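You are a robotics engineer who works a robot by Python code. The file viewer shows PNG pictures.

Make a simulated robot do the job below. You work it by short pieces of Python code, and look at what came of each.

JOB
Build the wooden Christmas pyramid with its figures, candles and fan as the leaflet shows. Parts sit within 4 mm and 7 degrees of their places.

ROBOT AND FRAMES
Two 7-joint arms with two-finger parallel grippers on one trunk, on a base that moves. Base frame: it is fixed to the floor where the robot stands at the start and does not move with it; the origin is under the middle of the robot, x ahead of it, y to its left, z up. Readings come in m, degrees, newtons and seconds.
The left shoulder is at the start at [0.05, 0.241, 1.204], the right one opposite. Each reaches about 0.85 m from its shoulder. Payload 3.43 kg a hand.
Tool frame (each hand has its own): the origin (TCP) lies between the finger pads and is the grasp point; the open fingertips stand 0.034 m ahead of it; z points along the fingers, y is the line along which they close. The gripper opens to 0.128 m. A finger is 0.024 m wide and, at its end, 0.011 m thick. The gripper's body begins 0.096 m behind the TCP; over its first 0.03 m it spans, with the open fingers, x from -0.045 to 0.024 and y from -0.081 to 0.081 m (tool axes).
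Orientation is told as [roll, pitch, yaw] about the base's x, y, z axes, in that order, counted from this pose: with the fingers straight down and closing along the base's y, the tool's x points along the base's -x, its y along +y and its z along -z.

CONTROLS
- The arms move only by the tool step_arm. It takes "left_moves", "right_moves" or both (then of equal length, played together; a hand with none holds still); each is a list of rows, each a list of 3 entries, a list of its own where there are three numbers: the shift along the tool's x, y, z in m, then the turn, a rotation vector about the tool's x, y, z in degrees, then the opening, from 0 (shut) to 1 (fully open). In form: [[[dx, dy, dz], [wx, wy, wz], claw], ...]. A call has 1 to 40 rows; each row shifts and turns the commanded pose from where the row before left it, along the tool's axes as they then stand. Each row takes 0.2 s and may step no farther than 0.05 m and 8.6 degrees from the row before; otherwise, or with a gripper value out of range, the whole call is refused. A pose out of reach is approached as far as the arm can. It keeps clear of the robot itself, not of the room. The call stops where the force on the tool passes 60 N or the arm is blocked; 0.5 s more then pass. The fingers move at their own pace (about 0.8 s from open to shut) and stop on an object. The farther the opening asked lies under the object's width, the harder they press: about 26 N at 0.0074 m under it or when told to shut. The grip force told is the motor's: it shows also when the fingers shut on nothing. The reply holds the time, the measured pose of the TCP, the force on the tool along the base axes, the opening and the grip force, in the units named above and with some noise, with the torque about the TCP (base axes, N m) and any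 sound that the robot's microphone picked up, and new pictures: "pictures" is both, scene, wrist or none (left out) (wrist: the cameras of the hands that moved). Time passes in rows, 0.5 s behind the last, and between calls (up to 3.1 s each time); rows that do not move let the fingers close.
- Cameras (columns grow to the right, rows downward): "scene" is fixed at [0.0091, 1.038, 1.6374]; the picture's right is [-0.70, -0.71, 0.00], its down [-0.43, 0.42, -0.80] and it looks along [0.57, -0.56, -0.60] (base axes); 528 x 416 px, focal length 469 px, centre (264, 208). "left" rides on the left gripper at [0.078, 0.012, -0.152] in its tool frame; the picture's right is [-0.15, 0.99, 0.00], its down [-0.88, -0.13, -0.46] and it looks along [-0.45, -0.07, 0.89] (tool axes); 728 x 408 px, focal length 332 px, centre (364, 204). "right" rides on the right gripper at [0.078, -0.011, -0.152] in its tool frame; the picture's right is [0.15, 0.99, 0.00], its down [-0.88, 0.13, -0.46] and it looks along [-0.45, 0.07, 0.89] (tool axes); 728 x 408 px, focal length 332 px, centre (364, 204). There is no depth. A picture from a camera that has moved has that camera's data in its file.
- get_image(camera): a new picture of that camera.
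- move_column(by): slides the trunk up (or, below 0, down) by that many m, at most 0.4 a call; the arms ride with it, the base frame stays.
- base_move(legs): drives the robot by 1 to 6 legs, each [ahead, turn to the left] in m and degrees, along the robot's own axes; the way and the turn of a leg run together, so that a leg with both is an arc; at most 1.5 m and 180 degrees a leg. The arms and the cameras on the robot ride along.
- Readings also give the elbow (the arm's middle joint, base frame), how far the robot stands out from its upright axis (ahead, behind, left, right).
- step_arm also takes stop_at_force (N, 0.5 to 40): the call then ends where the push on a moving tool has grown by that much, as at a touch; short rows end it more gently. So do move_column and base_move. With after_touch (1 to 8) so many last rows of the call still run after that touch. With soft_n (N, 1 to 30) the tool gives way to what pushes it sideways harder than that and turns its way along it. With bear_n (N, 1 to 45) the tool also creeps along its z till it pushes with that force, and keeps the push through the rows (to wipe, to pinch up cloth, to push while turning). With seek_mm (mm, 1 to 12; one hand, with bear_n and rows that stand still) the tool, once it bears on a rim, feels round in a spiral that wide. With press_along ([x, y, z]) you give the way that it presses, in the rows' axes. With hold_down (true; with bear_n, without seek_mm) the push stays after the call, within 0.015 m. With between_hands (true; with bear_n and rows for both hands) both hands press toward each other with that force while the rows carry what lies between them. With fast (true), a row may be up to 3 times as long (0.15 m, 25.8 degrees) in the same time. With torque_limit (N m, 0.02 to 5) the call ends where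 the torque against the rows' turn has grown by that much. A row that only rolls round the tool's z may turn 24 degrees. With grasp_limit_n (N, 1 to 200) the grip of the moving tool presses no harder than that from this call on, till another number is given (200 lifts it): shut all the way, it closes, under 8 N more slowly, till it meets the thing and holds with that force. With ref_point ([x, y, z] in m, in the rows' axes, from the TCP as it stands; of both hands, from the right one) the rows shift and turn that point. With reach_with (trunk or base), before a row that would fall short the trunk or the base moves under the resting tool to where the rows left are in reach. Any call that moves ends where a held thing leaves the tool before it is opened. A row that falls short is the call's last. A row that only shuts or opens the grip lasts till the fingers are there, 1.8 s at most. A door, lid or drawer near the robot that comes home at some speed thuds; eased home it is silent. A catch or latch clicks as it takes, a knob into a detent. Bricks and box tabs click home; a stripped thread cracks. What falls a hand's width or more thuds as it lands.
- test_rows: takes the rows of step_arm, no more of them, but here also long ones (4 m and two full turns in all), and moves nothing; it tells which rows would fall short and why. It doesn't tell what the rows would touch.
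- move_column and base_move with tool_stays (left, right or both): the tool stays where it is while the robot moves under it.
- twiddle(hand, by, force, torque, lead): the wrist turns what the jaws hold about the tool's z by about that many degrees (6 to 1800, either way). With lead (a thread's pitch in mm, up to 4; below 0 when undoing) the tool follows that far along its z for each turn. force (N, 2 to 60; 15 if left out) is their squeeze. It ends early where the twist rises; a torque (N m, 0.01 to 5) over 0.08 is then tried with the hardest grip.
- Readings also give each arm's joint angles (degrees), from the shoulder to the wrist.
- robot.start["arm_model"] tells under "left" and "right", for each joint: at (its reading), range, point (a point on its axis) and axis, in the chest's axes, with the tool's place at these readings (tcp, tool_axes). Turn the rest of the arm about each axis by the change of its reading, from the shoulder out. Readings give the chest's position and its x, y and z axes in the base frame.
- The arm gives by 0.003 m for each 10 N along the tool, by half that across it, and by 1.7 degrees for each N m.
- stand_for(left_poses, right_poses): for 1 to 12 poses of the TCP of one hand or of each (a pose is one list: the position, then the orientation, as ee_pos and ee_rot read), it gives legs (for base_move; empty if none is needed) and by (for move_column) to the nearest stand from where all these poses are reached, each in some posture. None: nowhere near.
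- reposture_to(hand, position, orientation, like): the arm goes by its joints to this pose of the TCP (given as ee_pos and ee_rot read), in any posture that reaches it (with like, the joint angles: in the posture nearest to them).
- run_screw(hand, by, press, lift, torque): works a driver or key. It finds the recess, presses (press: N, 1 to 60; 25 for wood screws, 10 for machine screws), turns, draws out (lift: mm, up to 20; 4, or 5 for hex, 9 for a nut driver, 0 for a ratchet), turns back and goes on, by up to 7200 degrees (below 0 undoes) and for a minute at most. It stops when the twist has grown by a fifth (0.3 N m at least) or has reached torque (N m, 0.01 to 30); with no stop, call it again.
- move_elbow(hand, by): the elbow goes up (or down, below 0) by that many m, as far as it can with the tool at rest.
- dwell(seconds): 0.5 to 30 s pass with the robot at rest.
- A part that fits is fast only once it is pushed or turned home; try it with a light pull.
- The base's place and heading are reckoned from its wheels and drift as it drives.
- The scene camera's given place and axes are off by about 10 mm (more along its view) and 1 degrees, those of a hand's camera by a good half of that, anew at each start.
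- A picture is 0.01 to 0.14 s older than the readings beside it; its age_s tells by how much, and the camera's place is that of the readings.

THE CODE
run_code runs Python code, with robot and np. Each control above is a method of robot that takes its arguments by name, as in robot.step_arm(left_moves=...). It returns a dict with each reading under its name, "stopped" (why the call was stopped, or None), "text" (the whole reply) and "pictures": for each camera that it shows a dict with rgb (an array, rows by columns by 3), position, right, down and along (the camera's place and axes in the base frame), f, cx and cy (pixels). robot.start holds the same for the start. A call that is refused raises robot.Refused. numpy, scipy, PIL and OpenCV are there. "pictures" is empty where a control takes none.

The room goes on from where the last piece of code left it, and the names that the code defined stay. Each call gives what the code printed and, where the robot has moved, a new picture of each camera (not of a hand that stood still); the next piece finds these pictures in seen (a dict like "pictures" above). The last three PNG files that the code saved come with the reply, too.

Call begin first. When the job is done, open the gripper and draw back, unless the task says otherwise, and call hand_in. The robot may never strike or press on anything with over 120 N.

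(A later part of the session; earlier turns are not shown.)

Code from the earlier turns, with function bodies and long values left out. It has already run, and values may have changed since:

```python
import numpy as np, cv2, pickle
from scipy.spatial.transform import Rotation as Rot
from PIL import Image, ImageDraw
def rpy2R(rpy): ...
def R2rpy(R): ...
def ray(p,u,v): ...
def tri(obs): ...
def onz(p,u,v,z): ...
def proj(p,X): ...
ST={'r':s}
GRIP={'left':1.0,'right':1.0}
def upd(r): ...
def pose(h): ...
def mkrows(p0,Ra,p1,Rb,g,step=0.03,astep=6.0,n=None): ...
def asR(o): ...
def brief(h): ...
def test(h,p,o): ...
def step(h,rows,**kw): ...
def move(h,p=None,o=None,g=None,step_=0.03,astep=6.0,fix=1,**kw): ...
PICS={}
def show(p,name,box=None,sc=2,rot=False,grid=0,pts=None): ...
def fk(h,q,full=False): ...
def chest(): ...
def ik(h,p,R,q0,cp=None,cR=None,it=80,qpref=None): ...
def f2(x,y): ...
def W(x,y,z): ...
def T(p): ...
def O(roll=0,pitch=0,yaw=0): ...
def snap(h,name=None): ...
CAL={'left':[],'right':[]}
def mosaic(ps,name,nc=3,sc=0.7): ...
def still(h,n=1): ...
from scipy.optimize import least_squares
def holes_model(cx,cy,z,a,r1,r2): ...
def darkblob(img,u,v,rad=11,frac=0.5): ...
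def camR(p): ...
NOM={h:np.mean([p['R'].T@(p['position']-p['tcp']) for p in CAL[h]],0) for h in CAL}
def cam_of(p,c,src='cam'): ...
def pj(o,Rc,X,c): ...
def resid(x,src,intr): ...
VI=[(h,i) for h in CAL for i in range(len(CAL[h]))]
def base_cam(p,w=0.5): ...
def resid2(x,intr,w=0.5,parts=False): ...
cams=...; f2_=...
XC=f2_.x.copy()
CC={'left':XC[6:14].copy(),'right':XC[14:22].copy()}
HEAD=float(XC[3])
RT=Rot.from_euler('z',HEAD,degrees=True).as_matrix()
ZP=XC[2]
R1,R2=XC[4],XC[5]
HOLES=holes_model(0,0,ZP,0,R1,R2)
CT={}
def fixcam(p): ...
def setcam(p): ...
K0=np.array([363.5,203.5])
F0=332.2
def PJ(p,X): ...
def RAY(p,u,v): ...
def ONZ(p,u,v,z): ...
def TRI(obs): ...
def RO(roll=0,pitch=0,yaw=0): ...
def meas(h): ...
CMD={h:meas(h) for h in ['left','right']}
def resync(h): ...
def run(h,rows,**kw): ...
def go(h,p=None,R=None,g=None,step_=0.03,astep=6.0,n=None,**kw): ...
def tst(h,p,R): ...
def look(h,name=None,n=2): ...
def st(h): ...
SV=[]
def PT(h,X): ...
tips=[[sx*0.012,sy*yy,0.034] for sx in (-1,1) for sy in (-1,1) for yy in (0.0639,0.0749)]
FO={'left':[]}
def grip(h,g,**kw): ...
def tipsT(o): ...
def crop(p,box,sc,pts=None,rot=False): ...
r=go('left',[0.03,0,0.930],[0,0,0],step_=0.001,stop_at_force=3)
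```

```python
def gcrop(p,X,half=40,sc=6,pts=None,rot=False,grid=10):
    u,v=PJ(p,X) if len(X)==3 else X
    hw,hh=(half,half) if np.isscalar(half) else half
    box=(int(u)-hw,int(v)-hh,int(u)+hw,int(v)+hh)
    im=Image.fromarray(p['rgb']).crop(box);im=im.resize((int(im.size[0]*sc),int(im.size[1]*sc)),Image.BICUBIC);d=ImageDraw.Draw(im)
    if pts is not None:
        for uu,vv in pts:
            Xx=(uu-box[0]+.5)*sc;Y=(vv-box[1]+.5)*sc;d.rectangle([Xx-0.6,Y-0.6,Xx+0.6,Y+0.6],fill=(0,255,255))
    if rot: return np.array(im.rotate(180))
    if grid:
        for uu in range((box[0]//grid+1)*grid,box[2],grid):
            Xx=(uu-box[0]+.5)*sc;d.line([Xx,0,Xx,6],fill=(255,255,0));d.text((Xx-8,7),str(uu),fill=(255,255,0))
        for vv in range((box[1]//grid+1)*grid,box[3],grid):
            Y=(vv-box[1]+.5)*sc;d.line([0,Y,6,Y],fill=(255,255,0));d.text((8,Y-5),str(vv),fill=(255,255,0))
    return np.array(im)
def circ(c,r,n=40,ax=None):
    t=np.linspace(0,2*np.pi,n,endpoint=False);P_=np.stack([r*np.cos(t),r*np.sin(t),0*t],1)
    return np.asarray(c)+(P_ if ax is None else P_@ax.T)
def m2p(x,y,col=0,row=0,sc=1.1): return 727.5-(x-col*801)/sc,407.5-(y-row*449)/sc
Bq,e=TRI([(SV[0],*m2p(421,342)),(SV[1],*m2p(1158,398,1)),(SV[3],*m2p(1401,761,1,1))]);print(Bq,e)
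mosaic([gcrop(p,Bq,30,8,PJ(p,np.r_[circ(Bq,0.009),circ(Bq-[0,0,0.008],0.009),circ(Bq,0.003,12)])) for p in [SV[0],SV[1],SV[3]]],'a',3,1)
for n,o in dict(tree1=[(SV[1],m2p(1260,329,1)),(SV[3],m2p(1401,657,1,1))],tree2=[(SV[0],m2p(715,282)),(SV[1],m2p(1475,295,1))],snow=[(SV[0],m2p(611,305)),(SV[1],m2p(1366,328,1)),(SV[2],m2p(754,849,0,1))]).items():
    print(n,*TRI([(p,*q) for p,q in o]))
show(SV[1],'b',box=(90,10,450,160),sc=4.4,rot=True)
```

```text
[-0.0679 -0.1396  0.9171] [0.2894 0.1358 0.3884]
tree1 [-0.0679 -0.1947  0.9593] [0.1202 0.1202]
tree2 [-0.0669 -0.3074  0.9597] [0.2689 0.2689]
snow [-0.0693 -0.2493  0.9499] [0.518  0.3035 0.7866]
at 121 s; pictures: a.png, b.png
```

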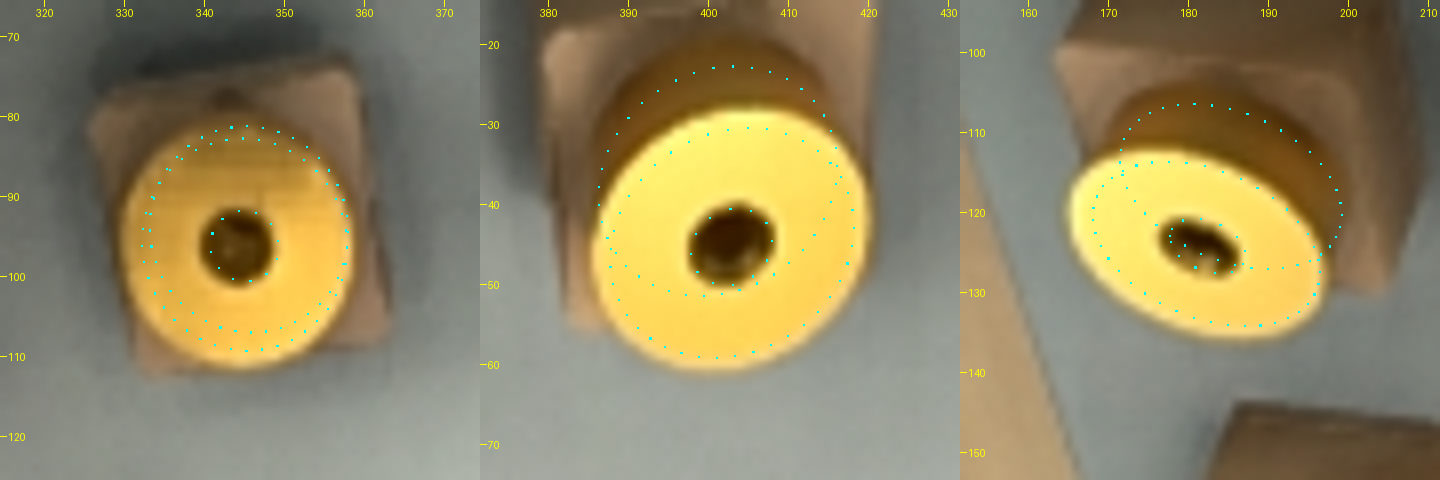

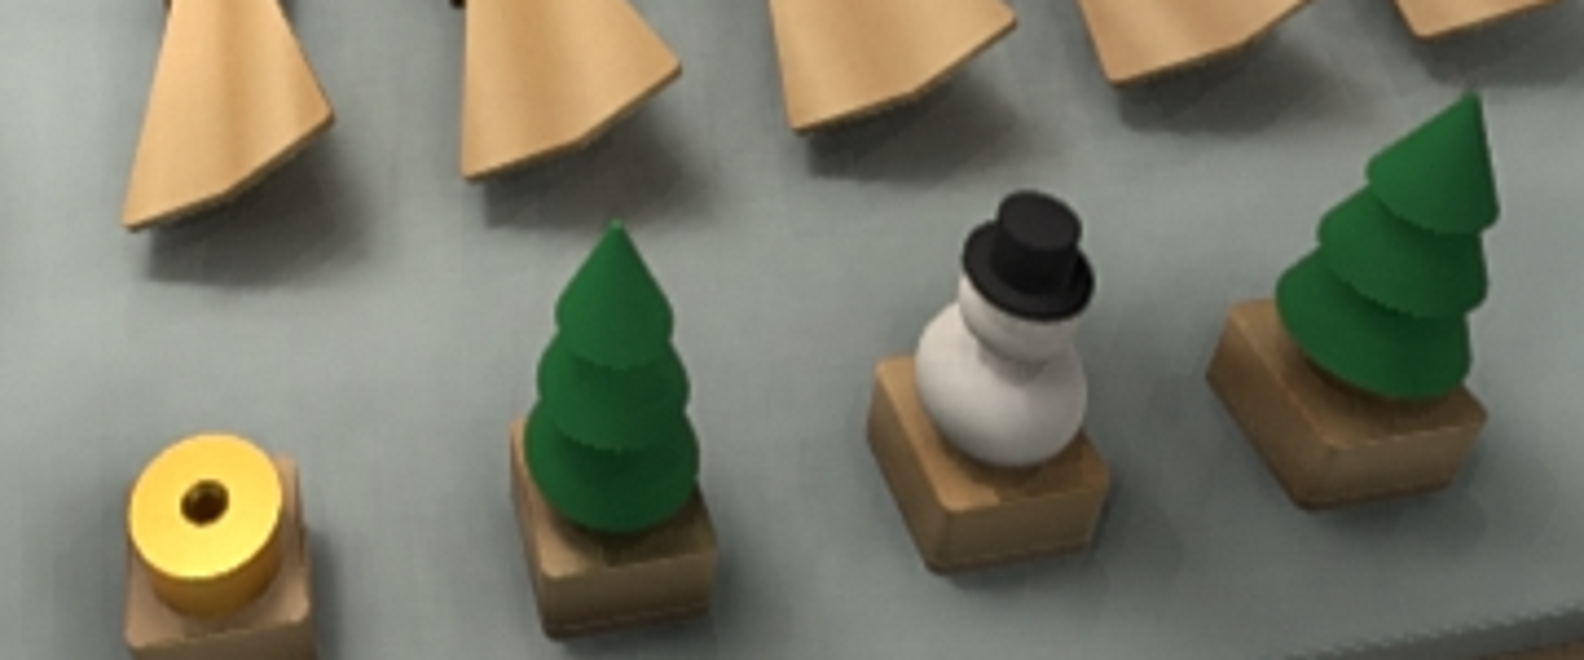

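```python
FREE=list(range(9))
def refine(p,ids=None,extra=None,verbose=True,sig=0.0004):
    ids=FREE if ids is None else ids
    X=[];U=[]
    for k in ids:
        uv=PJ(p,HOLES[k]);d=np.linalg.norm(HOLES[k]-p['o']);rp=(0.0056 if k==0 else 0.0038)*F0/d
        b=darkblob(p['rgb'],*uv,rad=int(rp*1.5+4))
        if b is None: continue
        c=PJ(p,circ(HOLES[k],0.0053 if k==0 else 0.0038));ar=cv2.contourArea(c.astype(np.float32))
        if np.hypot(b[0]-uv[0],b[1]-uv[1])<4 and 0.78<b[2]/ar<1.3: X.append(HOLES[k]);U.append(b[:2])
    if extra:
        for a,b in extra: X.append(a);U.append(b)
    if not X:
        if verbose: print('no landmarks')
        return 0
    if 'tT0' not in p: p['tT0'],p['RT0']=p['tT'].copy(),p['RT'].copy()
    X=np.array(X);U=np.array(U)
    def res(x):
        p['tT']=p['tT0']+x[:3];p['RT']=Rot.from_rotvec(x[3:]).as_matrix()@p['RT0'];setcam(p)
        return np.r_[((PJ(p,X)-U)/0.12).ravel(),x[:3]/sig,x[3:]/np.radians(0.07)]
    f=least_squares(res,np.zeros(6),loss='soft_l1',x_scale=1e-3);e=res(f.x)
    if verbose: print('refine n',len(X),'dt',(f.x[:3]*1e3).round(2),'dR',np.degrees(f.x[3:]).round(2),'res',np.abs(e[:-6]*0.12).max().round(2))
    return len(X)
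for p in SV+FO['left']: refine(p)
Bq,e=TRI([(SV[0],344.2,96.4),(SV[1],402.9,45.0),(SV[3],181.5,124.3)]);print(Bq,e)
go('left',[Bq[0],Bq[1],0.985],[0,0,0],g=0.33)
go('left',[Bq[0],Bq[1],0.962],[0,0,0])
p=look('left');refine(p);print(p['tT'],CMD['left'][0],R2rpy(p['RT']))
mosaic([gcrop(p,Bq,60,6,PJ(p,np.r_[circ(Bq,0.010),circ(Bq-[0,0,0.010],0.010),circ(Bq,0.003,12)]))],'a',1,1)
```

```text
refine n 6 dt [-0.01 -0.7  -0.92] dR [-0.02  0.01 -0.02] res 0.07
refine n 7 dt [ 0.45 -1.   -0.03] dR [-0.01 -0.07  0.03] res 0.13
refine n 2 dt [ 0.75 -0.82 -0.14] dR [-0.03 -0.02 -0.05] res 0.07
refine n 1 dt [ 0.17 -1.58  0.21] dR [-0.02 -0.    0.01] res 0.02
refine n 8 dt [-0.08 -0.19 -0.01] dR [-0.01  0.02 -0.04] res 0.15
refine n 6 dt [-0.07 -0.2  -0.02] dR [-0.02  0.02 -0.02] res 0.1
refine n 7 dt [-0.08 -0.2  -0.02] dR [-0.01  0.01 -0.02] res 0.1
refine n 7 dt [-0.08 -0.22 -0.01] dR [-0.    0.01 -0.03] res 0.09
[-0.0682 -0.1408  0.9179] [0.0382 0.0452 0.0582]
refine n 4 dt [-0.58 -0.24 -0.91] dR [-0.02  0.    0.  ] res 0.1
[-0.0695 -0.1421  0.9608] [-0.0682 -0.1408  0.962 ] [ 0.216   0.0696 -0.1668]
at 124 s; pictures: scene, left, a.png
```

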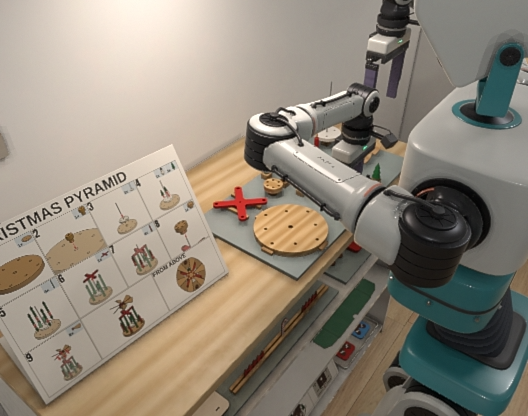

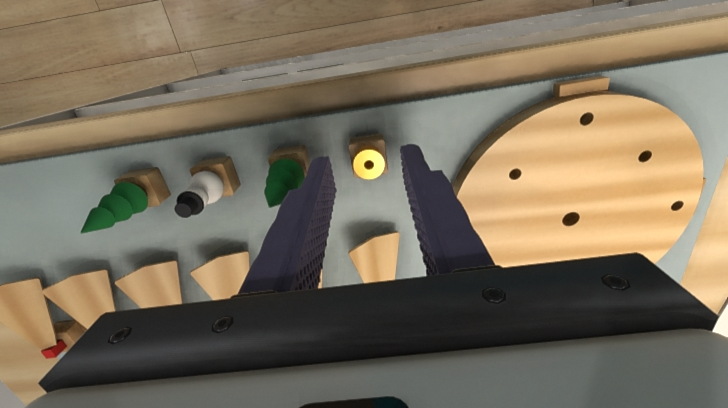

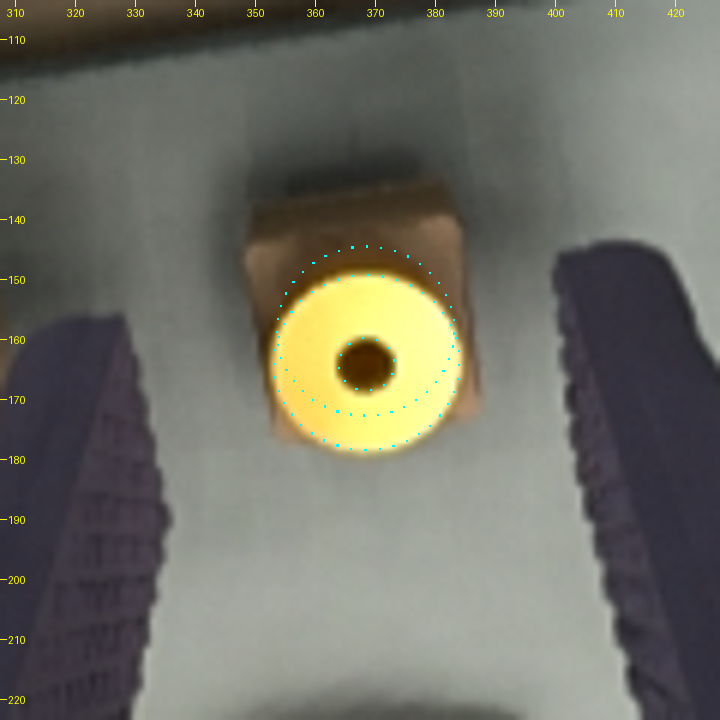

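```python
def loc(h,name=None,**kw):
    p=look(h,name);n=refine(p,**kw)
    if n>=1: CMD[h]=(p['tT'].copy(),p['RT'].copy())
    print(' at',p['tT'],R2rpy(p['RT']).round(2))
    return p
CMD['left']=(p['tT'].copy(),p['RT'].copy())
go('left',[Bq[0],Bq[1],0.950],[0,0,0],step_=0.006);p=loc('left')
go('left',[Bq[0],Bq[1],0.9438],[0,0,0],step_=0.003);p=loc('left');st('left')
grip('left',0.0);p1=loc('left');st('left')
def inhand(p,X): return (np.asarray(X)-p['tT'])@p['RT']
BH=inhand(p1,Bq);print(BH)
c=CMD['left'][0].copy()
for dz in [0.002,0.005,0.010]:
    go('left',c+[0,0,dz],step_=0.002);st('left')
go('left',c+[0,0,0.035],step_=0.005);st('left');p2=loc('left')
def outhand(p,x): return p['tT']+np.asarray(x)@p['RT'].T
mosaic([gcrop(q,outhand(q,BH),50,6,PJ(q,np.r_[circ(outhand(q,BH),0.010),circ(outhand(q,BH),0.003,12)])) for q in (p1,p2)],'a',2,1)
```

```text
refine n 4 dt [-0.62 -0.78 -0.47] dR [-0.02  0.01 -0.01] res 0.08
 at [-0.0685 -0.1414  0.9494] [ 0.22 -0.    0.32]
refine n 4 dt [-0.2  -0.37 -0.56] dR [-0.02  0.   -0.04] res 0.05
 at [-0.0678 -0.1408  0.944 ] [-0.24  0.02 -0.22]
left T [-0.0679 -0.141   0.9443] rpy [-0.2  0.  -0.2] F [0.  0.2 0.2] M [-0.   -0.02 -0.03] open 0.0421 gf 0.0
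refine n 5 dt [-0.19 -0.36 -0.51] dR [-0.05 -0.   -0.03] res 0.06
 at [-0.0677 -0.1408  0.944 ] [-0.27  0.01 -0.21]
left T [-0.0678 -0.1409  0.9443] rpy [-0.2  0.  -0.2] F [0.  0.8 0. ] M [ 0.01 -0.   -0.03] open 0.0186 gf 26.0
[0.0005 0.0001 0.0262]
left T [-0.0667 -0.141   0.9474] rpy [-0.3  0.  -0.2] F [-0.1 -0.3  0.1] M [-0.01 -0.02  0.03] open 0.0186 gf 26.0
left T [-0.0678 -0.1407  0.9498] rpy [-0.3  0.1 -0.2] F [ 0.5 -0.4 -0.3] M [0.04 0.05 0.02] open 0.0186 gf 25.8
left T [-0.0658 -0.1391  0.9545] rpy [-0.1  0.  -0.4] F [-0.6 -0.1 -0.7] M [ 0.01 -0.01  0.  ] open 0.0186 gf 25.8
left T [-0.0669 -0.1396  0.9804] rpy [-0.1  0.  -0.4] F [-0.4 -0.2 -0.7] M [-0.01  0.    0.02] open 0.0186 gf 25.6
refine n 7 dt [-0.23 -0.96 -0.48] dR [-0.09 -0.03  0.09] res 0.09
 at [-0.0673 -0.1403  0.9799] [-0.24  0.02 -0.24]
at 132 s; pictures: scene, left, a.png
```

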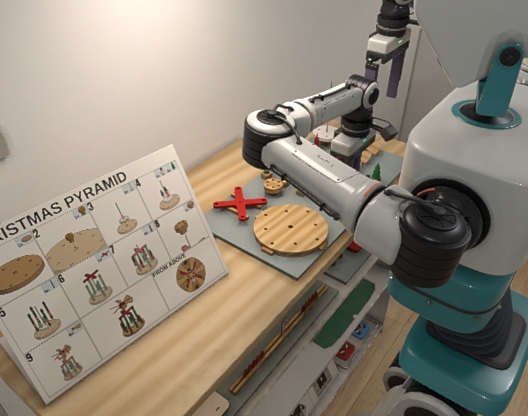

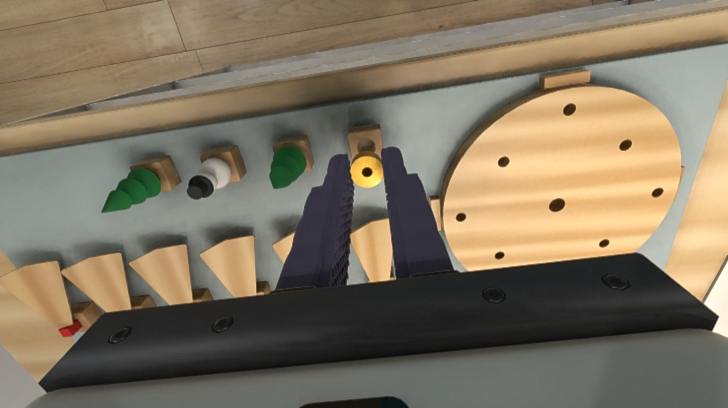

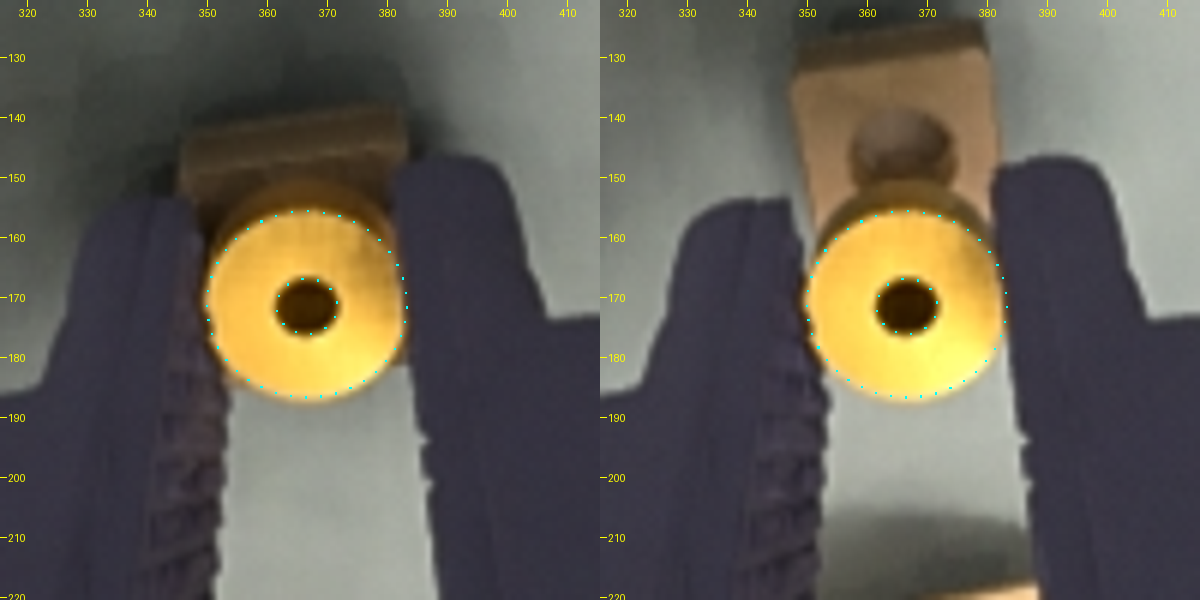

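```python
go('left',[-0.0005+0.001,0,0.985],[0,0,0])
p=loc('left')
print(tst('right',[0.0,-0.13,1.00],[0,-50,90]))
print(tst('right',[-0.03,-0.13,1.00],[0,-50,70]))
st('right');print(ST['r']['right_joint angles'])
```

```text
refine n 6 dt [-0.7  -0.27 -1.04] dR [-0.02  0.03  0.02] res 0.23
 at [-0.0011  0.0011  0.9838] [ 0.02 -0.01  0.26]
every row is in reach
every row is in reach
right T [-0.0464 -0.2987  1.1506] rpy [-0.2 -0.1  0.4] F [-0.5  0.4  0.7] M [ 0.02 -0.03  0.  ] open 0.1279 gf 0.1
[115.3, 62.2, -84.8, 115.7, 113.3, -109.2, 57.5]
at 134 s; pictures: scene, left
```

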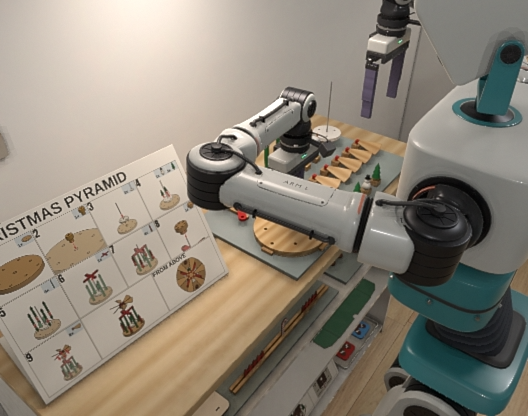

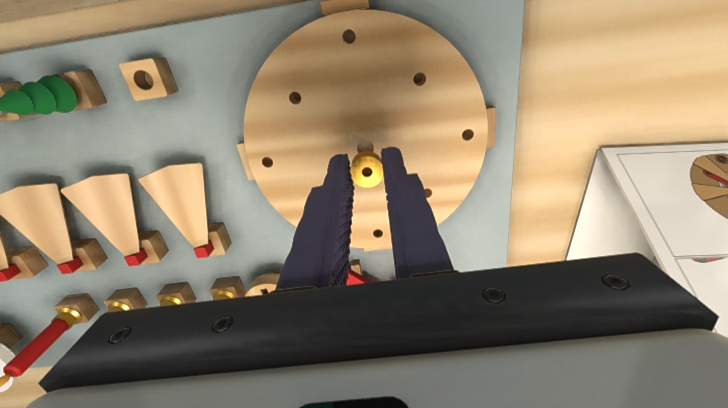

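```python
def boxpts(lo,hi,d=0.006):
    ax=[np.linspace(a,b,max(2,int(np.ceil((b-a)/d))+1)) for a,b in zip(lo,hi)]
    G=np.stack(np.meshgrid(*ax,indexing='ij'),-1).reshape(-1,3)
    m=((np.abs(G-lo)<1e-9)|(np.abs(G-hi)<1e-9)).any(1);return G[m]
def cylpts(r,z0,z1,d=0.012):
    return np.concatenate([circ([0,0,z],r,24) for z in np.arange(z0,z1+1e-9,d)])
def handpts(h,o):
    F=[]
    for sg in (1,-1):
        a=np.r_[boxpts([-0.012,o/2,0.012],[0.012,o/2+0.011,0.034],0.003),boxpts([-0.012,o/2,-0.096],[0.012,o/2+0.018,0.012],0.004)];a[:,1]*=sg;F.append(a)
    c=CT[h]['t']
    B=np.r_[boxpts([-0.045,-0.081,-0.16],[0.026,0.081,-0.094],0.006),cylpts(0.052,-0.29,-0.16),boxpts(c-[0.025,0.03,0.035],c+[0.03,0.03,0.022],0.008)]
    return np.concatenate(F),B
CYL={}  # name: x,y,r,z0,z1
for i in range(4):
    CYL['pil%d'%i]=(0.183,-0.147-0.055*i,0.009,0.89,1.045);CYL['can%d'%i]=(0.13,-0.15-0.055*i,0.011,0.89,0.982)
CYL.update(shaft=(0.162,-0.425,0.004,0.89,1.09),disc=(0.162,-0.425,0.041,0.89,0.92),tree1=(-0.068,-0.195,0.012,0.89,0.961),snow=(-0.069,-0.25,0.012,0.89,0.952),tree2=(-0.067,-0.307,0.012,0.89,0.961),plate=(0,0,0.09,0.88,ZP),hub=(0.131,-0.10,0.023,0.89,0.915),cross=(0.157,0,0.07,0.89,0.906))
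def dcyl(Pp,c):
    dr=np.hypot(Pp[:,0]-c[0],Pp[:,1]-c[1])-c[2];dz=np.maximum(Pp[:,2]-c[4],c[3]-Pp[:,2])
    return np.where((dr<0)&(dz<0),np.maximum(dr,dz),np.hypot(np.maximum(dr,0),np.maximum(dz,0))).min()
def dscene(Pp,skip=()):
    out={k:dcyl(Pp,c) for k,c in CYL.items() if k not in skip}
    m=Pp[:,0]>-0.13
    out['table']=(Pp[m,2]-0.895).min() if m.any() else 1
    # leaflet: slab
    xl=0.035+(np.clip(Pp[:,2],0.88,1.15)-0.88)*0.66-0.15*(Pp[:,1]-0.165)
    out['leaflet']=np.linalg.norm(np.maximum(np.stack([(xl-Pp[:,0])*0.83,0.155-Pp[:,1],Pp[:,2]-1.15],1),0),axis=1).min()
    return out
from scipy.spatial import cKDTree
def clear(h,p,R,g=None,skip=(),other=True):
    R=np.asarray(R) if np.shape(R)==(3,3) else RO(*R);o=(GRIP[h] if g is None else g)*0.128
    F,B=handpts(h,o);Pp=np.r_[F,B]@R.T+np.asarray(p);d=dscene(Pp,skip)
    if other:
        h2='left' if h=='right' else 'right';p2,R2_=CMD[h2];Q=np.concatenate(handpts(h2,ST['r'][h2+'_opening']))@R2_.T+p2
        d['otherhand']=cKDTree(Q).query(Pp)[0].min()
    return d
def pathclear(h,p,R,g=None,skip=(),n=10,frm=None,top=3):
    p0,Ra=CMD[h] if frm is None else frm;R=np.asarray(R) if np.shape(R)==(3,3) else RO(*R);rv=Rot.from_matrix(Ra.T@R).as_rotvec();best={}
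    for t in np.linspace(0,1,n+1)[1:]:
        d=clear(h,p0+(np.asarray(p)-p0)*t,Ra@Rot.from_rotvec(rv*t).as_matrix(),g,skip)
        for k,v in d.items(): best[k]=min(best.get(k,9),v)
    return [(k,round(float(v),4)) for k,v in sorted(best.items(),key=lambda kv:kv[1])[:top]]
def sgo(h,p,R,g=None,skip=(),mind=0.008,**kw):
    p=CMD[h][0] if p is None else p;R=CMD[h][1] if R is None else R
    c=pathclear(h,p,R,max(GRIP[h],0 if g is None else g),skip,n=14)
    if c[0][1]<mind: raise Exception('too close %s'%c)
    t=tst(h,p,R)
    if 'every row' not in t: raise Exception(t)
    return go(h,p,R,g,**kw)
resync('right')
print(pathclear('right',[-0.02,-0.22,1.10],[0,-30,80]))
sgo('right',[-0.02,-0.22,1.10],[0,-30,80])
print(pathclear('right',[-0.02,-0.11,1.0],[0,-50,80]))
sgo('right',[-0.02,-0.11,1.0],[0,-50,80])
q=loc('right');show(q,'a',box=(270,80,450,240),sc=6,rot=True);print(ST['r']['right_elbow'])
```

```text
[('tree1', 0.1036), ('can1', 0.1063), ('can2', 0.109)]
[('tree2', 0.0449), ('snow', 0.0576), ('can0', 0.0609)]
refine n 8 dt [ 0.38 -0.14 -0.59] dR [ 0.22  0.01 -0.01] res 0.57
 at [-0.0193 -0.1099  0.9998] [ -0.21 -49.89  80.18]
[0.4556, -0.1729, 1.1769]
at 139 s; pictures: scene, right, a.png
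```

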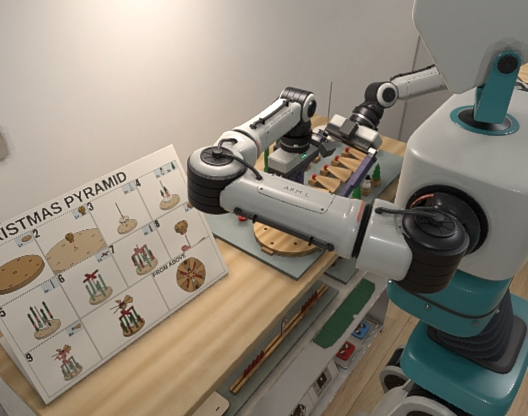

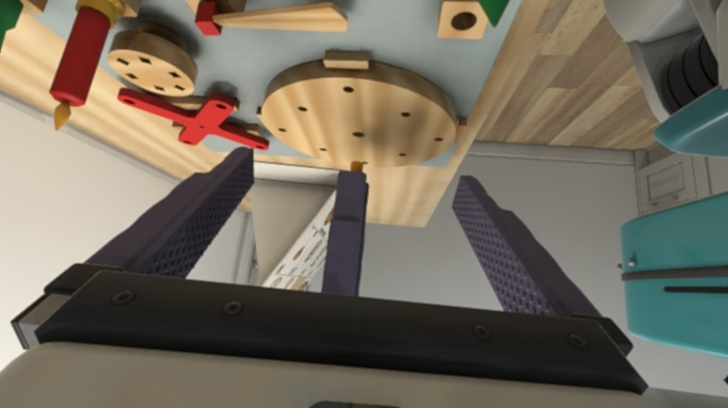

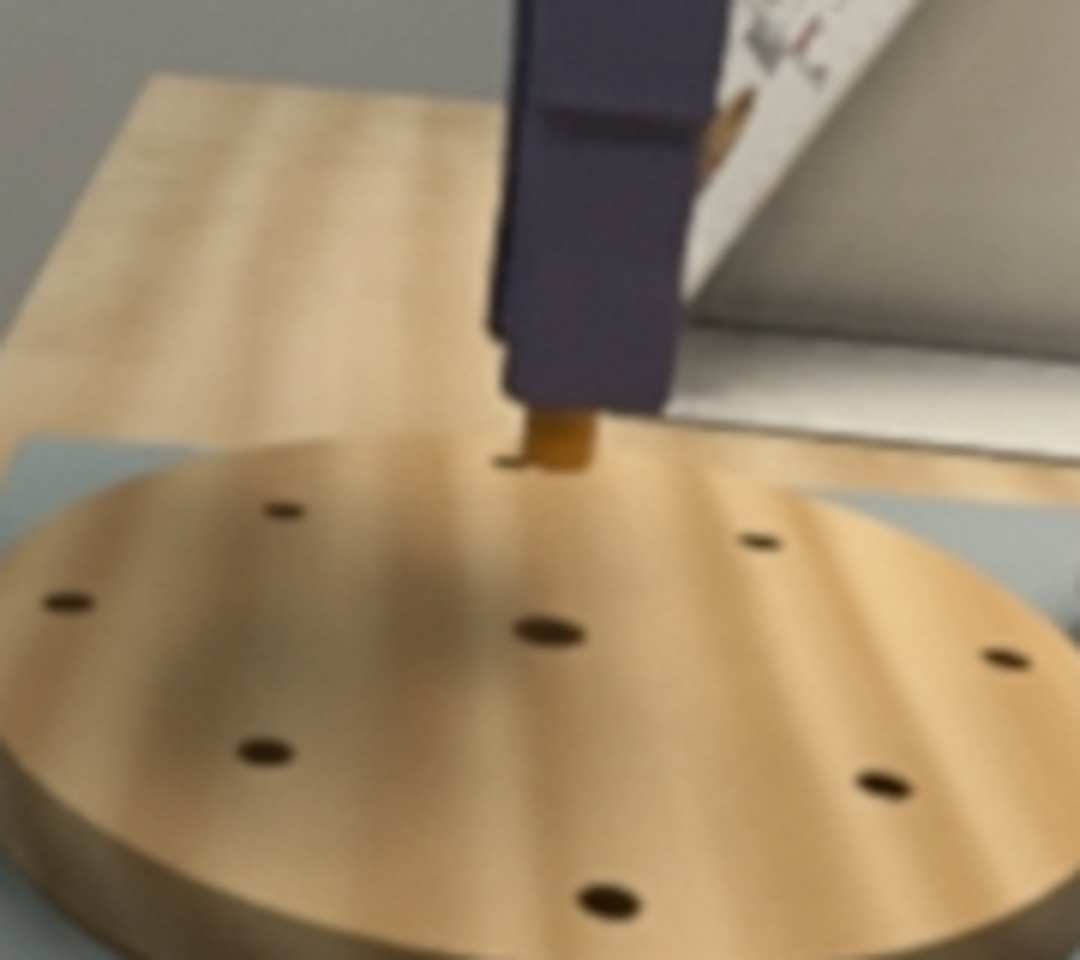

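```python
def atxy(p,u,v,xy):
    o,d=RAY(p,u,v);t=((np.asarray(xy)-o[:2])@d[:2])/(d[:2]@d[:2]);return o+t*d
top=outhand(p,BH);print(top,atxy(q,356.2,162.5,top[:2]))
def servo(h,xh,target,R=None,tol=0.00035,n=5,**kw):
    # bring the point xh (tool frame) to target (table frame), by pictures
    for i in range(n):
        p=loc(h,**kw);Rr=CMD[h][1] if R is None else R
        e=np.asarray(target)-outhand(p,xh);print('  err mm',(e*1e3).round(2))
        if np.hypot(*e[:2])<tol and abs(e[2])<0.0012: break
        if i==n-1: break
        if R is None or np.degrees(Rot.from_matrix(Rr@CMD[h][1].T).magnitude())<0.45: Rr=CMD[h][1]
        go(h,np.asarray(target)-Rr@xh,Rr,step_=0.006)
    return p
BTIP=BH+[0,0,0.023]
p=servo('left',BTIP,[0,0,ZP+0.004],RO())
q=loc('right');show(q,'a',box=(300,100,420,200),sc=8,rot=True)
```

```text
[-0.0016  0.0012  0.9577] [-0.0011  0.0012  0.9359]
refine n 6 dt [-0.54 -0.14 -1.02] dR [-0.01  0.03  0.03] res 0.17
 at [-0.0011  0.0011  0.9838] [-0.02  0.05  0.27]
  err mm [  1.64  -1.2  -22.7 ]
refine n 6 dt [ 0.23  0.31 -0.92] dR [-0.01  0.01 -0.02] res 0.22
 at [ 0.0008 -0.0014  0.9611] [ 0.01 -0.04  0.26]
  err mm [-0.4   1.25  0.02]
refine n 6 dt [-0.52  0.24 -0.5 ] dR [-0.01  0.02  0.05] res 0.19
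 at [0.0005 0.0004 0.9611] [-0.01  0.02  0.29]
  err mm [-0.02 -0.5   0.02]
refine n 6 dt [-0.37  0.15 -0.48] dR [-0.01  0.   -0.  ] res 0.12
 at [ 0.0011 -0.0005  0.9609] [-0.02  0.03  0.25]
  err mm [-0.57  0.39  0.22]
refine n 6 dt [-0.61 -0.32 -0.68] dR [-0.02  0.03  0.07] res 0.22
 at [0.0005 0.0004 0.9618] [-0.02 -0.03  0.27]
  err mm [-0.04 -0.51 -0.69]
refine n 7 dt [ 0.41 -0.24 -0.49] dR [ 0.18  0.01 -0.  ] res 0.24
 at [-0.0193 -0.11    1.    ] [ -0.22 -49.85  80.2 ]
at 145 s; pictures: scene, left, a.png
```

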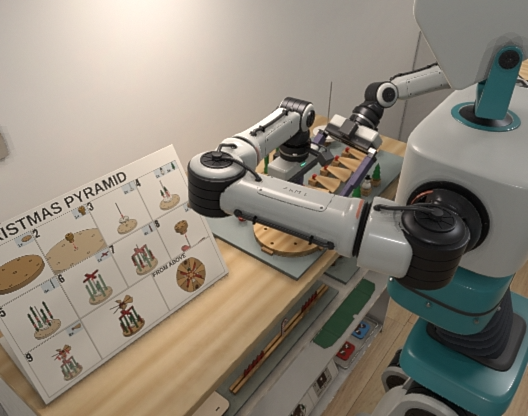

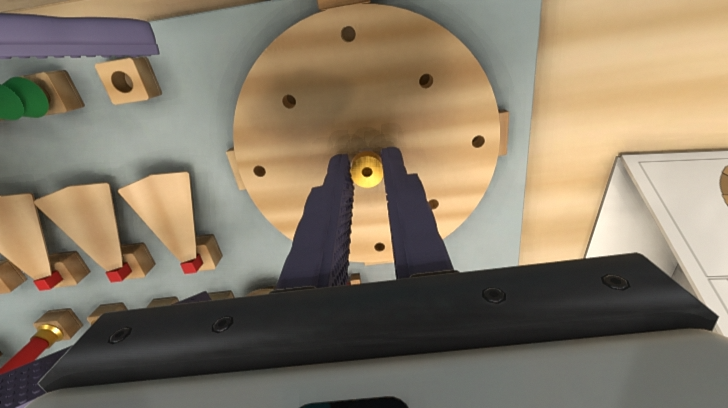

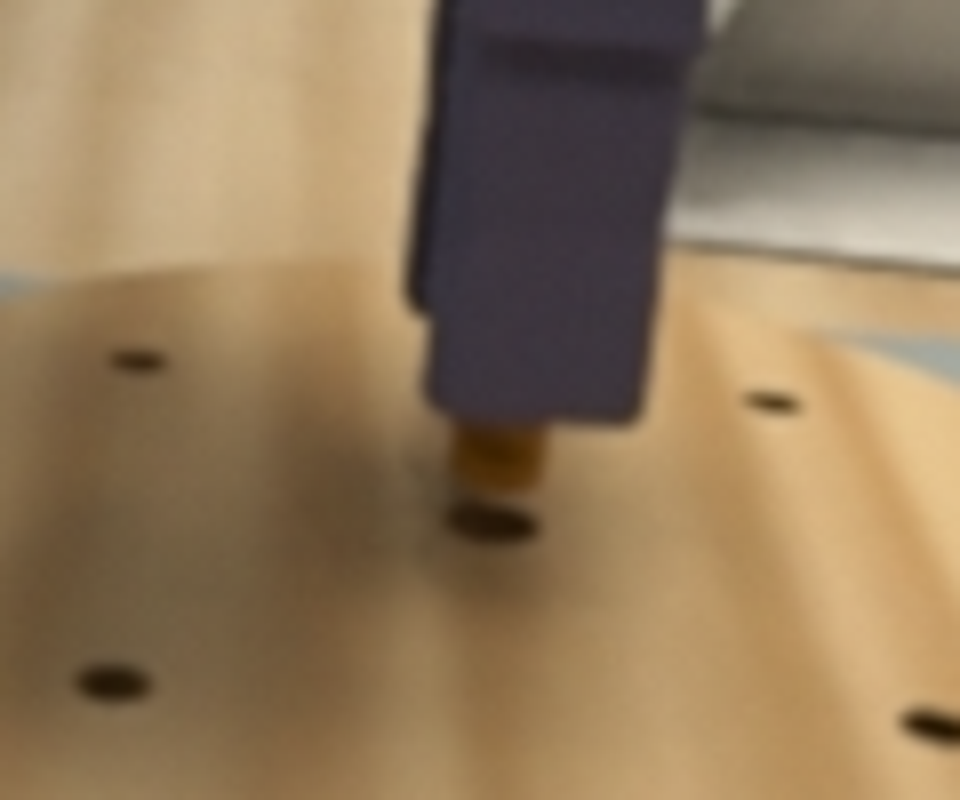

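```python
c=CMD['left'][0].copy()
r=go('left',[c[0],c[1]-0.0002,0.9425],step_=0.001,stop_at_force=6);st('left');p=loc('left');print(outhand(p,BH))
q=loc('right');show(q,'a',box=(300,100,420,200),sc=8,rot=True)
```

```text
left T [0.0006 0.0007 0.9445] rpy [-0.  -0.1  0.2] F [0.1 0.9 4.7] M [ 0.01  0.02 -0.01] open 0.0186 gf 26.1
refine n 6 dt [ 0.22 -0.13 -0.49] dR [-0.03  0.    0.08] res 0.12
 at [0.0006 0.0002 0.9441] [-0.08 -0.06  0.26]
[0.0002 0.0002 0.9179]
refine n 7 dt [ 0.17 -0.34 -0.44] dR [0.17 0.   0.  ] res 0.23
 at [-0.0198 -0.1101  1.0001] [ -0.25 -49.84  80.23]
at 150 s; pictures: scene, left, a.png
```

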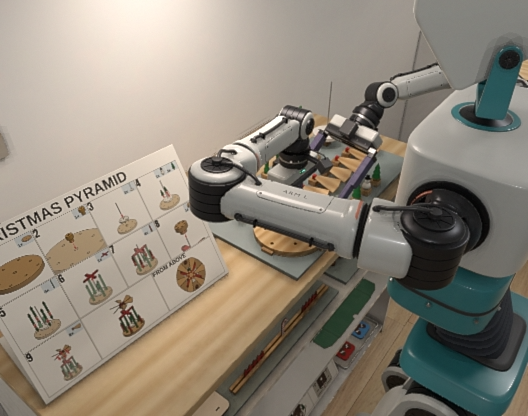

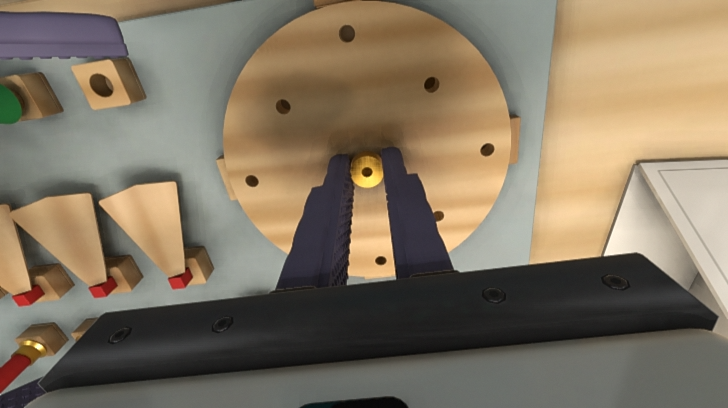

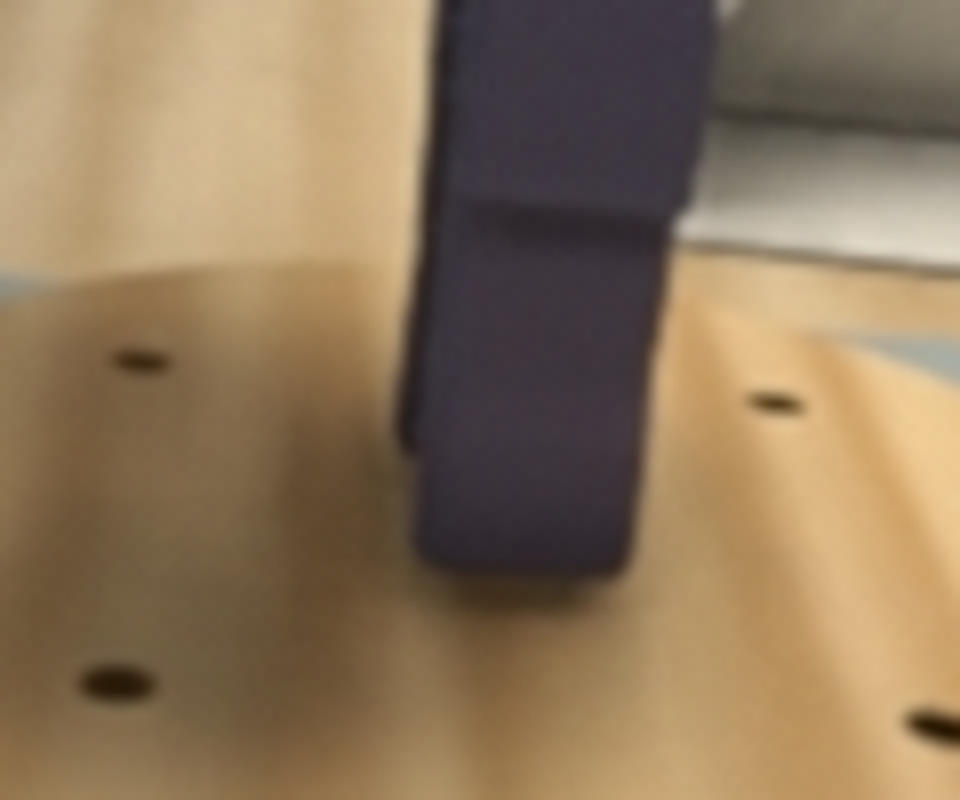

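```python
def rel(h,d,n=1,g=None,**kw):
    R=CMD[h][1];d=R.T@np.asarray(d,float)/n
    return run(h,[[d.tolist(),[0,0,0],GRIP[h] if g is None else g]]*n,**kw)
def Fm(h):
    r=upd(robot.dwell(seconds=0.6));return RT.T@r[h+'_wrist_force']
r=rel('left',[0,0,-0.0035],4,stop_at_force=14);st('left');print(r['text'].split('\n')[-2:]);print(Fm('left'))
p=look('left');refine(p);print(outhand(p,BH))
for i in range(7):
    r=step('left',[[[0,0,-0.001],[0,0,0],0.0]]);F=Fm('left');print(F,meas('left')[0])
    if F[2]<-2: break
p=loc('left');print(outhand(p,BH))
```

```text
left T [0.0007 0.0006 0.944 ] rpy [ 0.  -0.2  0.3] F [-1.5  2.1 13.9] M [0.09 0.06 0.  ] open 0.0191 gf 25.8
['chest position: [0.1886, 0.311, 1.2049]', 'chest axes: [[0.9893, 0.1457, 0.0011], [-0.1457, 0.9893, -0.0002], [-0.0011, 0.0, 1.0]]']
[-1.189   2.1992 13.8   ]
refine n 6 dt [-0.22  0.34 -0.8 ] dR [-0.02  0.01 -0.  ] res 0.15
[0.0003 0.0002 0.9173]
[-1.5341  1.2395 10.    ] [ 0.0012 -0.0005  0.9441]
[ 0.8018 -0.726   7.7   ] [ 0.0011 -0.0005  0.9441]
[0.0484 1.0038 5.9   ] [ 0.0012 -0.0005  0.9441]
[-0.1347  1.1322  3.7   ] [ 0.0012 -0.0006  0.9441]
[ 0.0547 -0.3115  1.9   ] [ 0.0012 -0.0006  0.9441]
[-1.1217 -0.7429 -0.1   ] [0.0024 0.0009 0.9436]
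[ 0.0126 -2.6306 -1.    ] [0.001  0.0012 0.9456]
refine n 6 dt [-0.05 -0.39 -0.69] dR [-0.01  0.01 -0.  ] res 0.09
 at [0.0003 0.0004 0.945 ] [-0.23 -0.03  0.27]
[-0.0001  0.0004  0.9189]
at 160 s; pictures: scene
```

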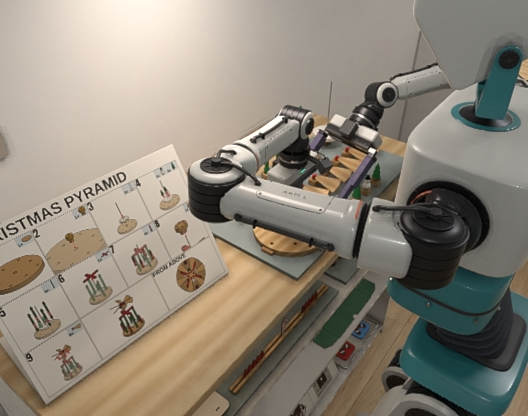

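```python
r=step('left',[[[0,0,-0.001],[0,0,0],0.0]]);print(Fm('left'));p=loc('left');print(outhand(p,BH))
for i in range(12):
    r=step('left',[[[0,0,0.001],[0,0,0],0.0]]);F=Fm('left');print(F,meas('left')[0])
    if F[2]>15: break
r=step('left',[[[0,0,-0.001],[0,0,0],0.0]]*4);print(Fm('left'))
r=step('left',[[[0,0,0],[0,0,0],0.3]]);resync('left');st('left')
go('left',[0,0,0.985],[0,0,0],step_=0.01)
p=loc('left',ids=range(1,9));B0=np.array([0,0,ZP+0.010])
q=loc('right',ids=range(1,9))
mosaic([gcrop(x,B0,40,8,PJ(x,np.r_[circ(B0,0.010),circ(B0,0.003,12),circ([0,0,ZP],0.01)]),rot=True) for x in (p,q)],'a',2,1)
FREE=list(range(1,9))
```

```text
[-0.0737 -0.4945 -1.3   ]
refine n 6 dt [-0.23 -0.06 -0.05] dR [-0.02 -0.    0.03] res 0.12
 at [0.0003 0.0002 0.9459] [-0.08 -0.01  0.27]
[-0.0001  0.0003  0.9198]
[-0.9196 -0.0652  0.1   ] [-0.0001  0.      0.9458]
[-0.4251 -0.1389  0.5   ] [0.0005 0.0005 0.9456]
[0.0147 0.0989 2.3   ] [0.0005 0.0005 0.9455]
[0.1136 0.0842 4.9   ] [0.0005 0.0005 0.9455]
[0.0737 0.4945 7.1   ] [0.0005 0.0005 0.9455]
[-0.3514  0.3557  9.5   ] [0.0005 0.0004 0.9455]
[-1.4205  1.3237 10.7   ] [0.0005 0.0004 0.9455]
[-0.2146  1.9529 13.3   ] [0.0005 0.0004 0.9454]
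[-0.4062  0.6671 13.1   ] [0.0001 0.0001 0.9429]
[-0.444   3.8069 14.7   ] [0.0008 0.0002 0.9432]
[-0.2694  2.2644 13.1   ] [0.0012 0.0013 0.9428]
[-0.6608  3.0304 15.9   ] [0.0013 0.0013 0.9423]
[0.2062 1.3847 8.5   ]
left T [0.001  0.0014 0.9426] rpy [ 0.  -0.1  0.3] F [-0.1 -0.8 -0.2] M [-0.03 -0.02 -0.02] open 0.0379 gf 0.1
refine n 6 dt [ 0.   -0.7  -0.35] dR [-0.03  0.02  0.02] res 0.17
 at [-0.     -0.0012  0.9807] [-0.02 -0.09 -0.22]
refine n 7 dt [-0.33 -0.83 -0.62] dR [0.23 0.01 0.03] res 0.23
 at [-0.0195 -0.11    0.9998] [ -0.2  -49.9   80.17]
at 178 s; pictures: scene, left, a.png
```

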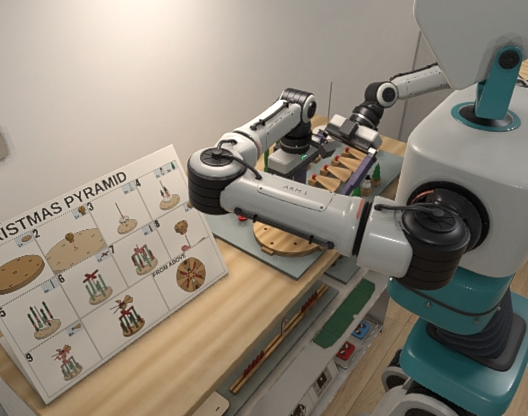

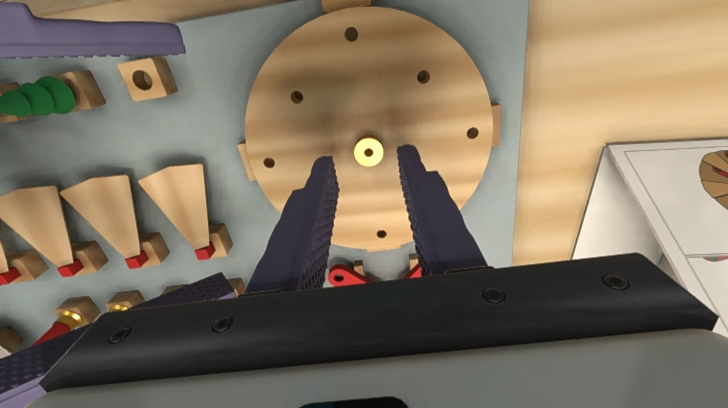

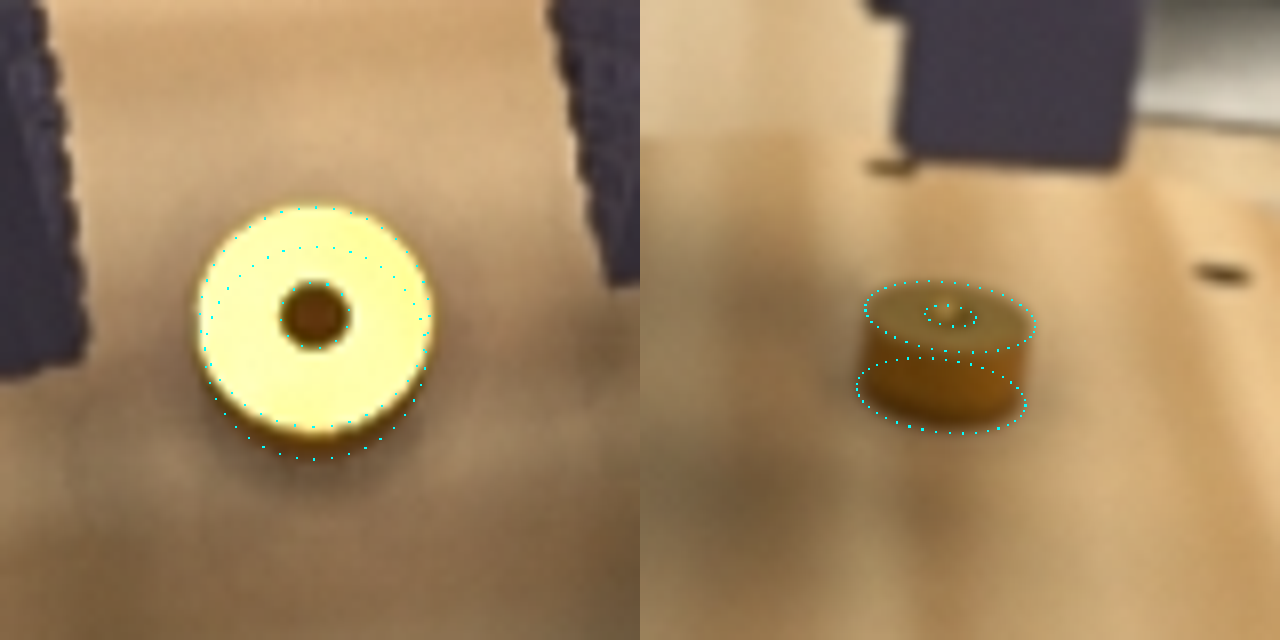

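```python
CYL['bear']=(0,0,0.010,0.9,0.918)
sgo('right',[-0.02,-0.24,1.10],[0,-30,60])
sgo('left',[-0.04,0.06,1.06],[0,-15,-30])
print(pathclear('left',[-0.07,0.13,1.0],[0,-50,-62]))
sgo('left',[-0.07,0.13,1.0],[0,-50,-62]);p=loc('left');print(ST['r']['left_joint angles'],ST['r']['left_elbow'])
RV=[]
for v in [(0.02,-0.30,1.10,0,-25,0),(0.06,-0.40,1.06,0,-40,0),(0.04,-0.33,1.04,0,-45,-30),(0.12,-0.42,1.15,0,-5,0)]:
    try: sgo('right',v[:3],v[3:])
    except Exception as e: print(v,e);continue
    RV.append(loc('right'))
mosaic([p['rgb'][::-1,::-1].copy() for p in RV],'a',nc=2,sc=1.1)
```

```text
[('plate', 0.0733), ('table', 0.074), ('bear', 0.113)]
Traceback (most recent call last):
  File "code32", line 6, in <module>
    sgo('left',[-0.07,0.13,1.0],[0,-50,-62]);p=loc('left');print(ST['r']['left_joint angles'],ST['r']['left_elbow'])
    ~~~^^^^^^^^^^^^^^^^^^^^^^^^^^^^^^^^^^^^^
  File "code27", line 49, in sgo
    if 'every row' not in t: raise Exception(t)
                             ^^^^^^^^^^^^^^^^^^
Exception: left hand would fall short: row 3, 4, 5, 6 (row 3: joint 4 at its end (1 is at the shoulder); short by 0.004 m and 2.0 degrees; the last pose is in reach with the trunk moved by -0.15 m; with reach_with the robot looks for a place from which the rows are in reach)
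at 182 s; pictures: scene, right, left
```

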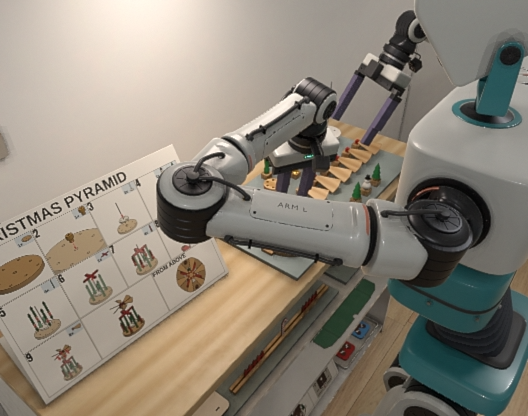

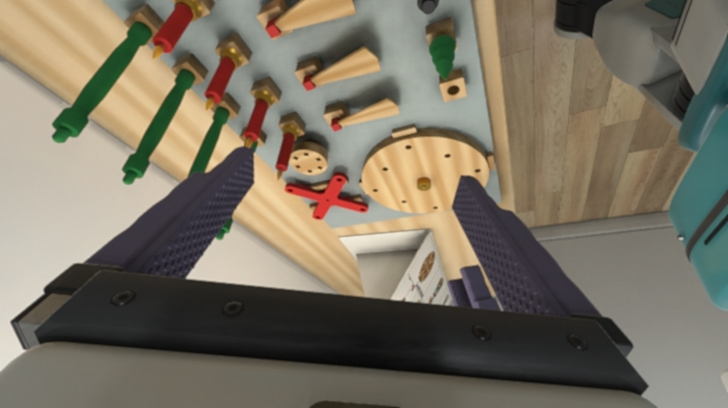

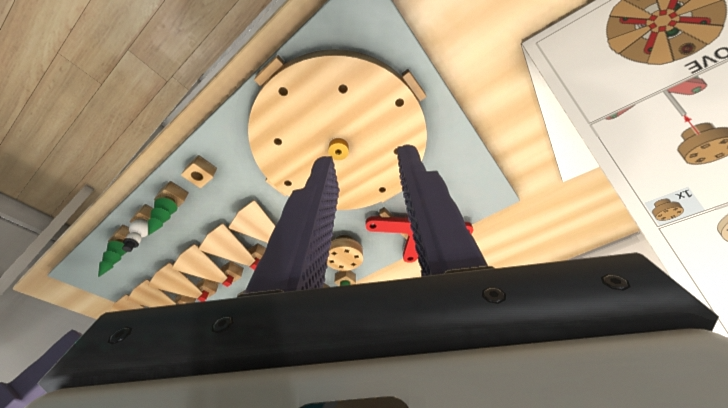

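```python
p=loc('left');print('leaflet corner',ONZ(p,522,41,0.886),ONZ(p,728,3,0.9), 'foot',ONZ(p,562,181,0.886))
for cand in [([-0.02,0.11,1.0],[0,-50,-85]),([-0.02,0.10,0.99],[0,-50,-80]),([-0.03,0.11,1.0],[0,-50,-90])]:
    print(cand,pathclear('left',*cand,g=1.0),tst('left',*cand))
RV=[]
for v in [(0.02,-0.30,1.10,0,-25,0),(0.06,-0.40,1.06,0,-40,0),(0.04,-0.33,1.04,0,-45,-30),(0.12,-0.42,1.15,0,-5,0)]:
    try: sgo('right',v[:3],v[3:])
    except Exception as e: print(v,e);continue
    RV.append(loc('right'))
mosaic([p['rgb'][::-1,::-1].copy() for p in RV],'a',nc=2,sc=1.1)
```

```text
refine n 6 dt [-0.66 -0.62 -1.02] dR [-0.03  0.03 -0.02] res 0.11
 at [-0.0405  0.0608  1.0605] [ -0.23 -15.   -30.07]
leaflet corner [0.0311 0.1872 0.886 ] [0.1002 0.3248 0.9   ] foot [0.2194 0.1672 0.886 ]
([-0.02, 0.11, 1.0], [0, -50, -85]) [('leaflet', 0.0523), ('plate', 0.0634), ('table', 0.074)] every row is in reach
([-0.02, 0.1, 0.99], [0, -50, -80]) [('leaflet', 0.0508), ('plate', 0.0528), ('table', 0.064)] every row is in reach
([-0.03, 0.11, 1.0], [0, -50, -90]) [('plate', 0.0615), ('leaflet', 0.0616), ('table', 0.074)] every row is in reach
refine n 4 dt [ 0.64 -0.97 -0.07] dR [-0.02 -0.05  0.03] res 0.26
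 at [ 0.0203 -0.3003  1.0996] [ -0.13 -24.84  -0.16]
no landmarks
 at [ 0.0608 -0.3987  1.0598] [ -0.12 -40.05   0.11]
no landmarks
 at [ 0.04   -0.3284  1.0393] [  0.29 -44.95 -30.24]
refine n 3 dt [ 0.49 -0.22 -0.19] dR [-0.05 -0.26 -0.02] res 0.1
 at [ 0.1204 -0.4197  1.1503] [ 0.05 -5.47  0.05]
at 192 s; pictures: scene, right, a.png
```

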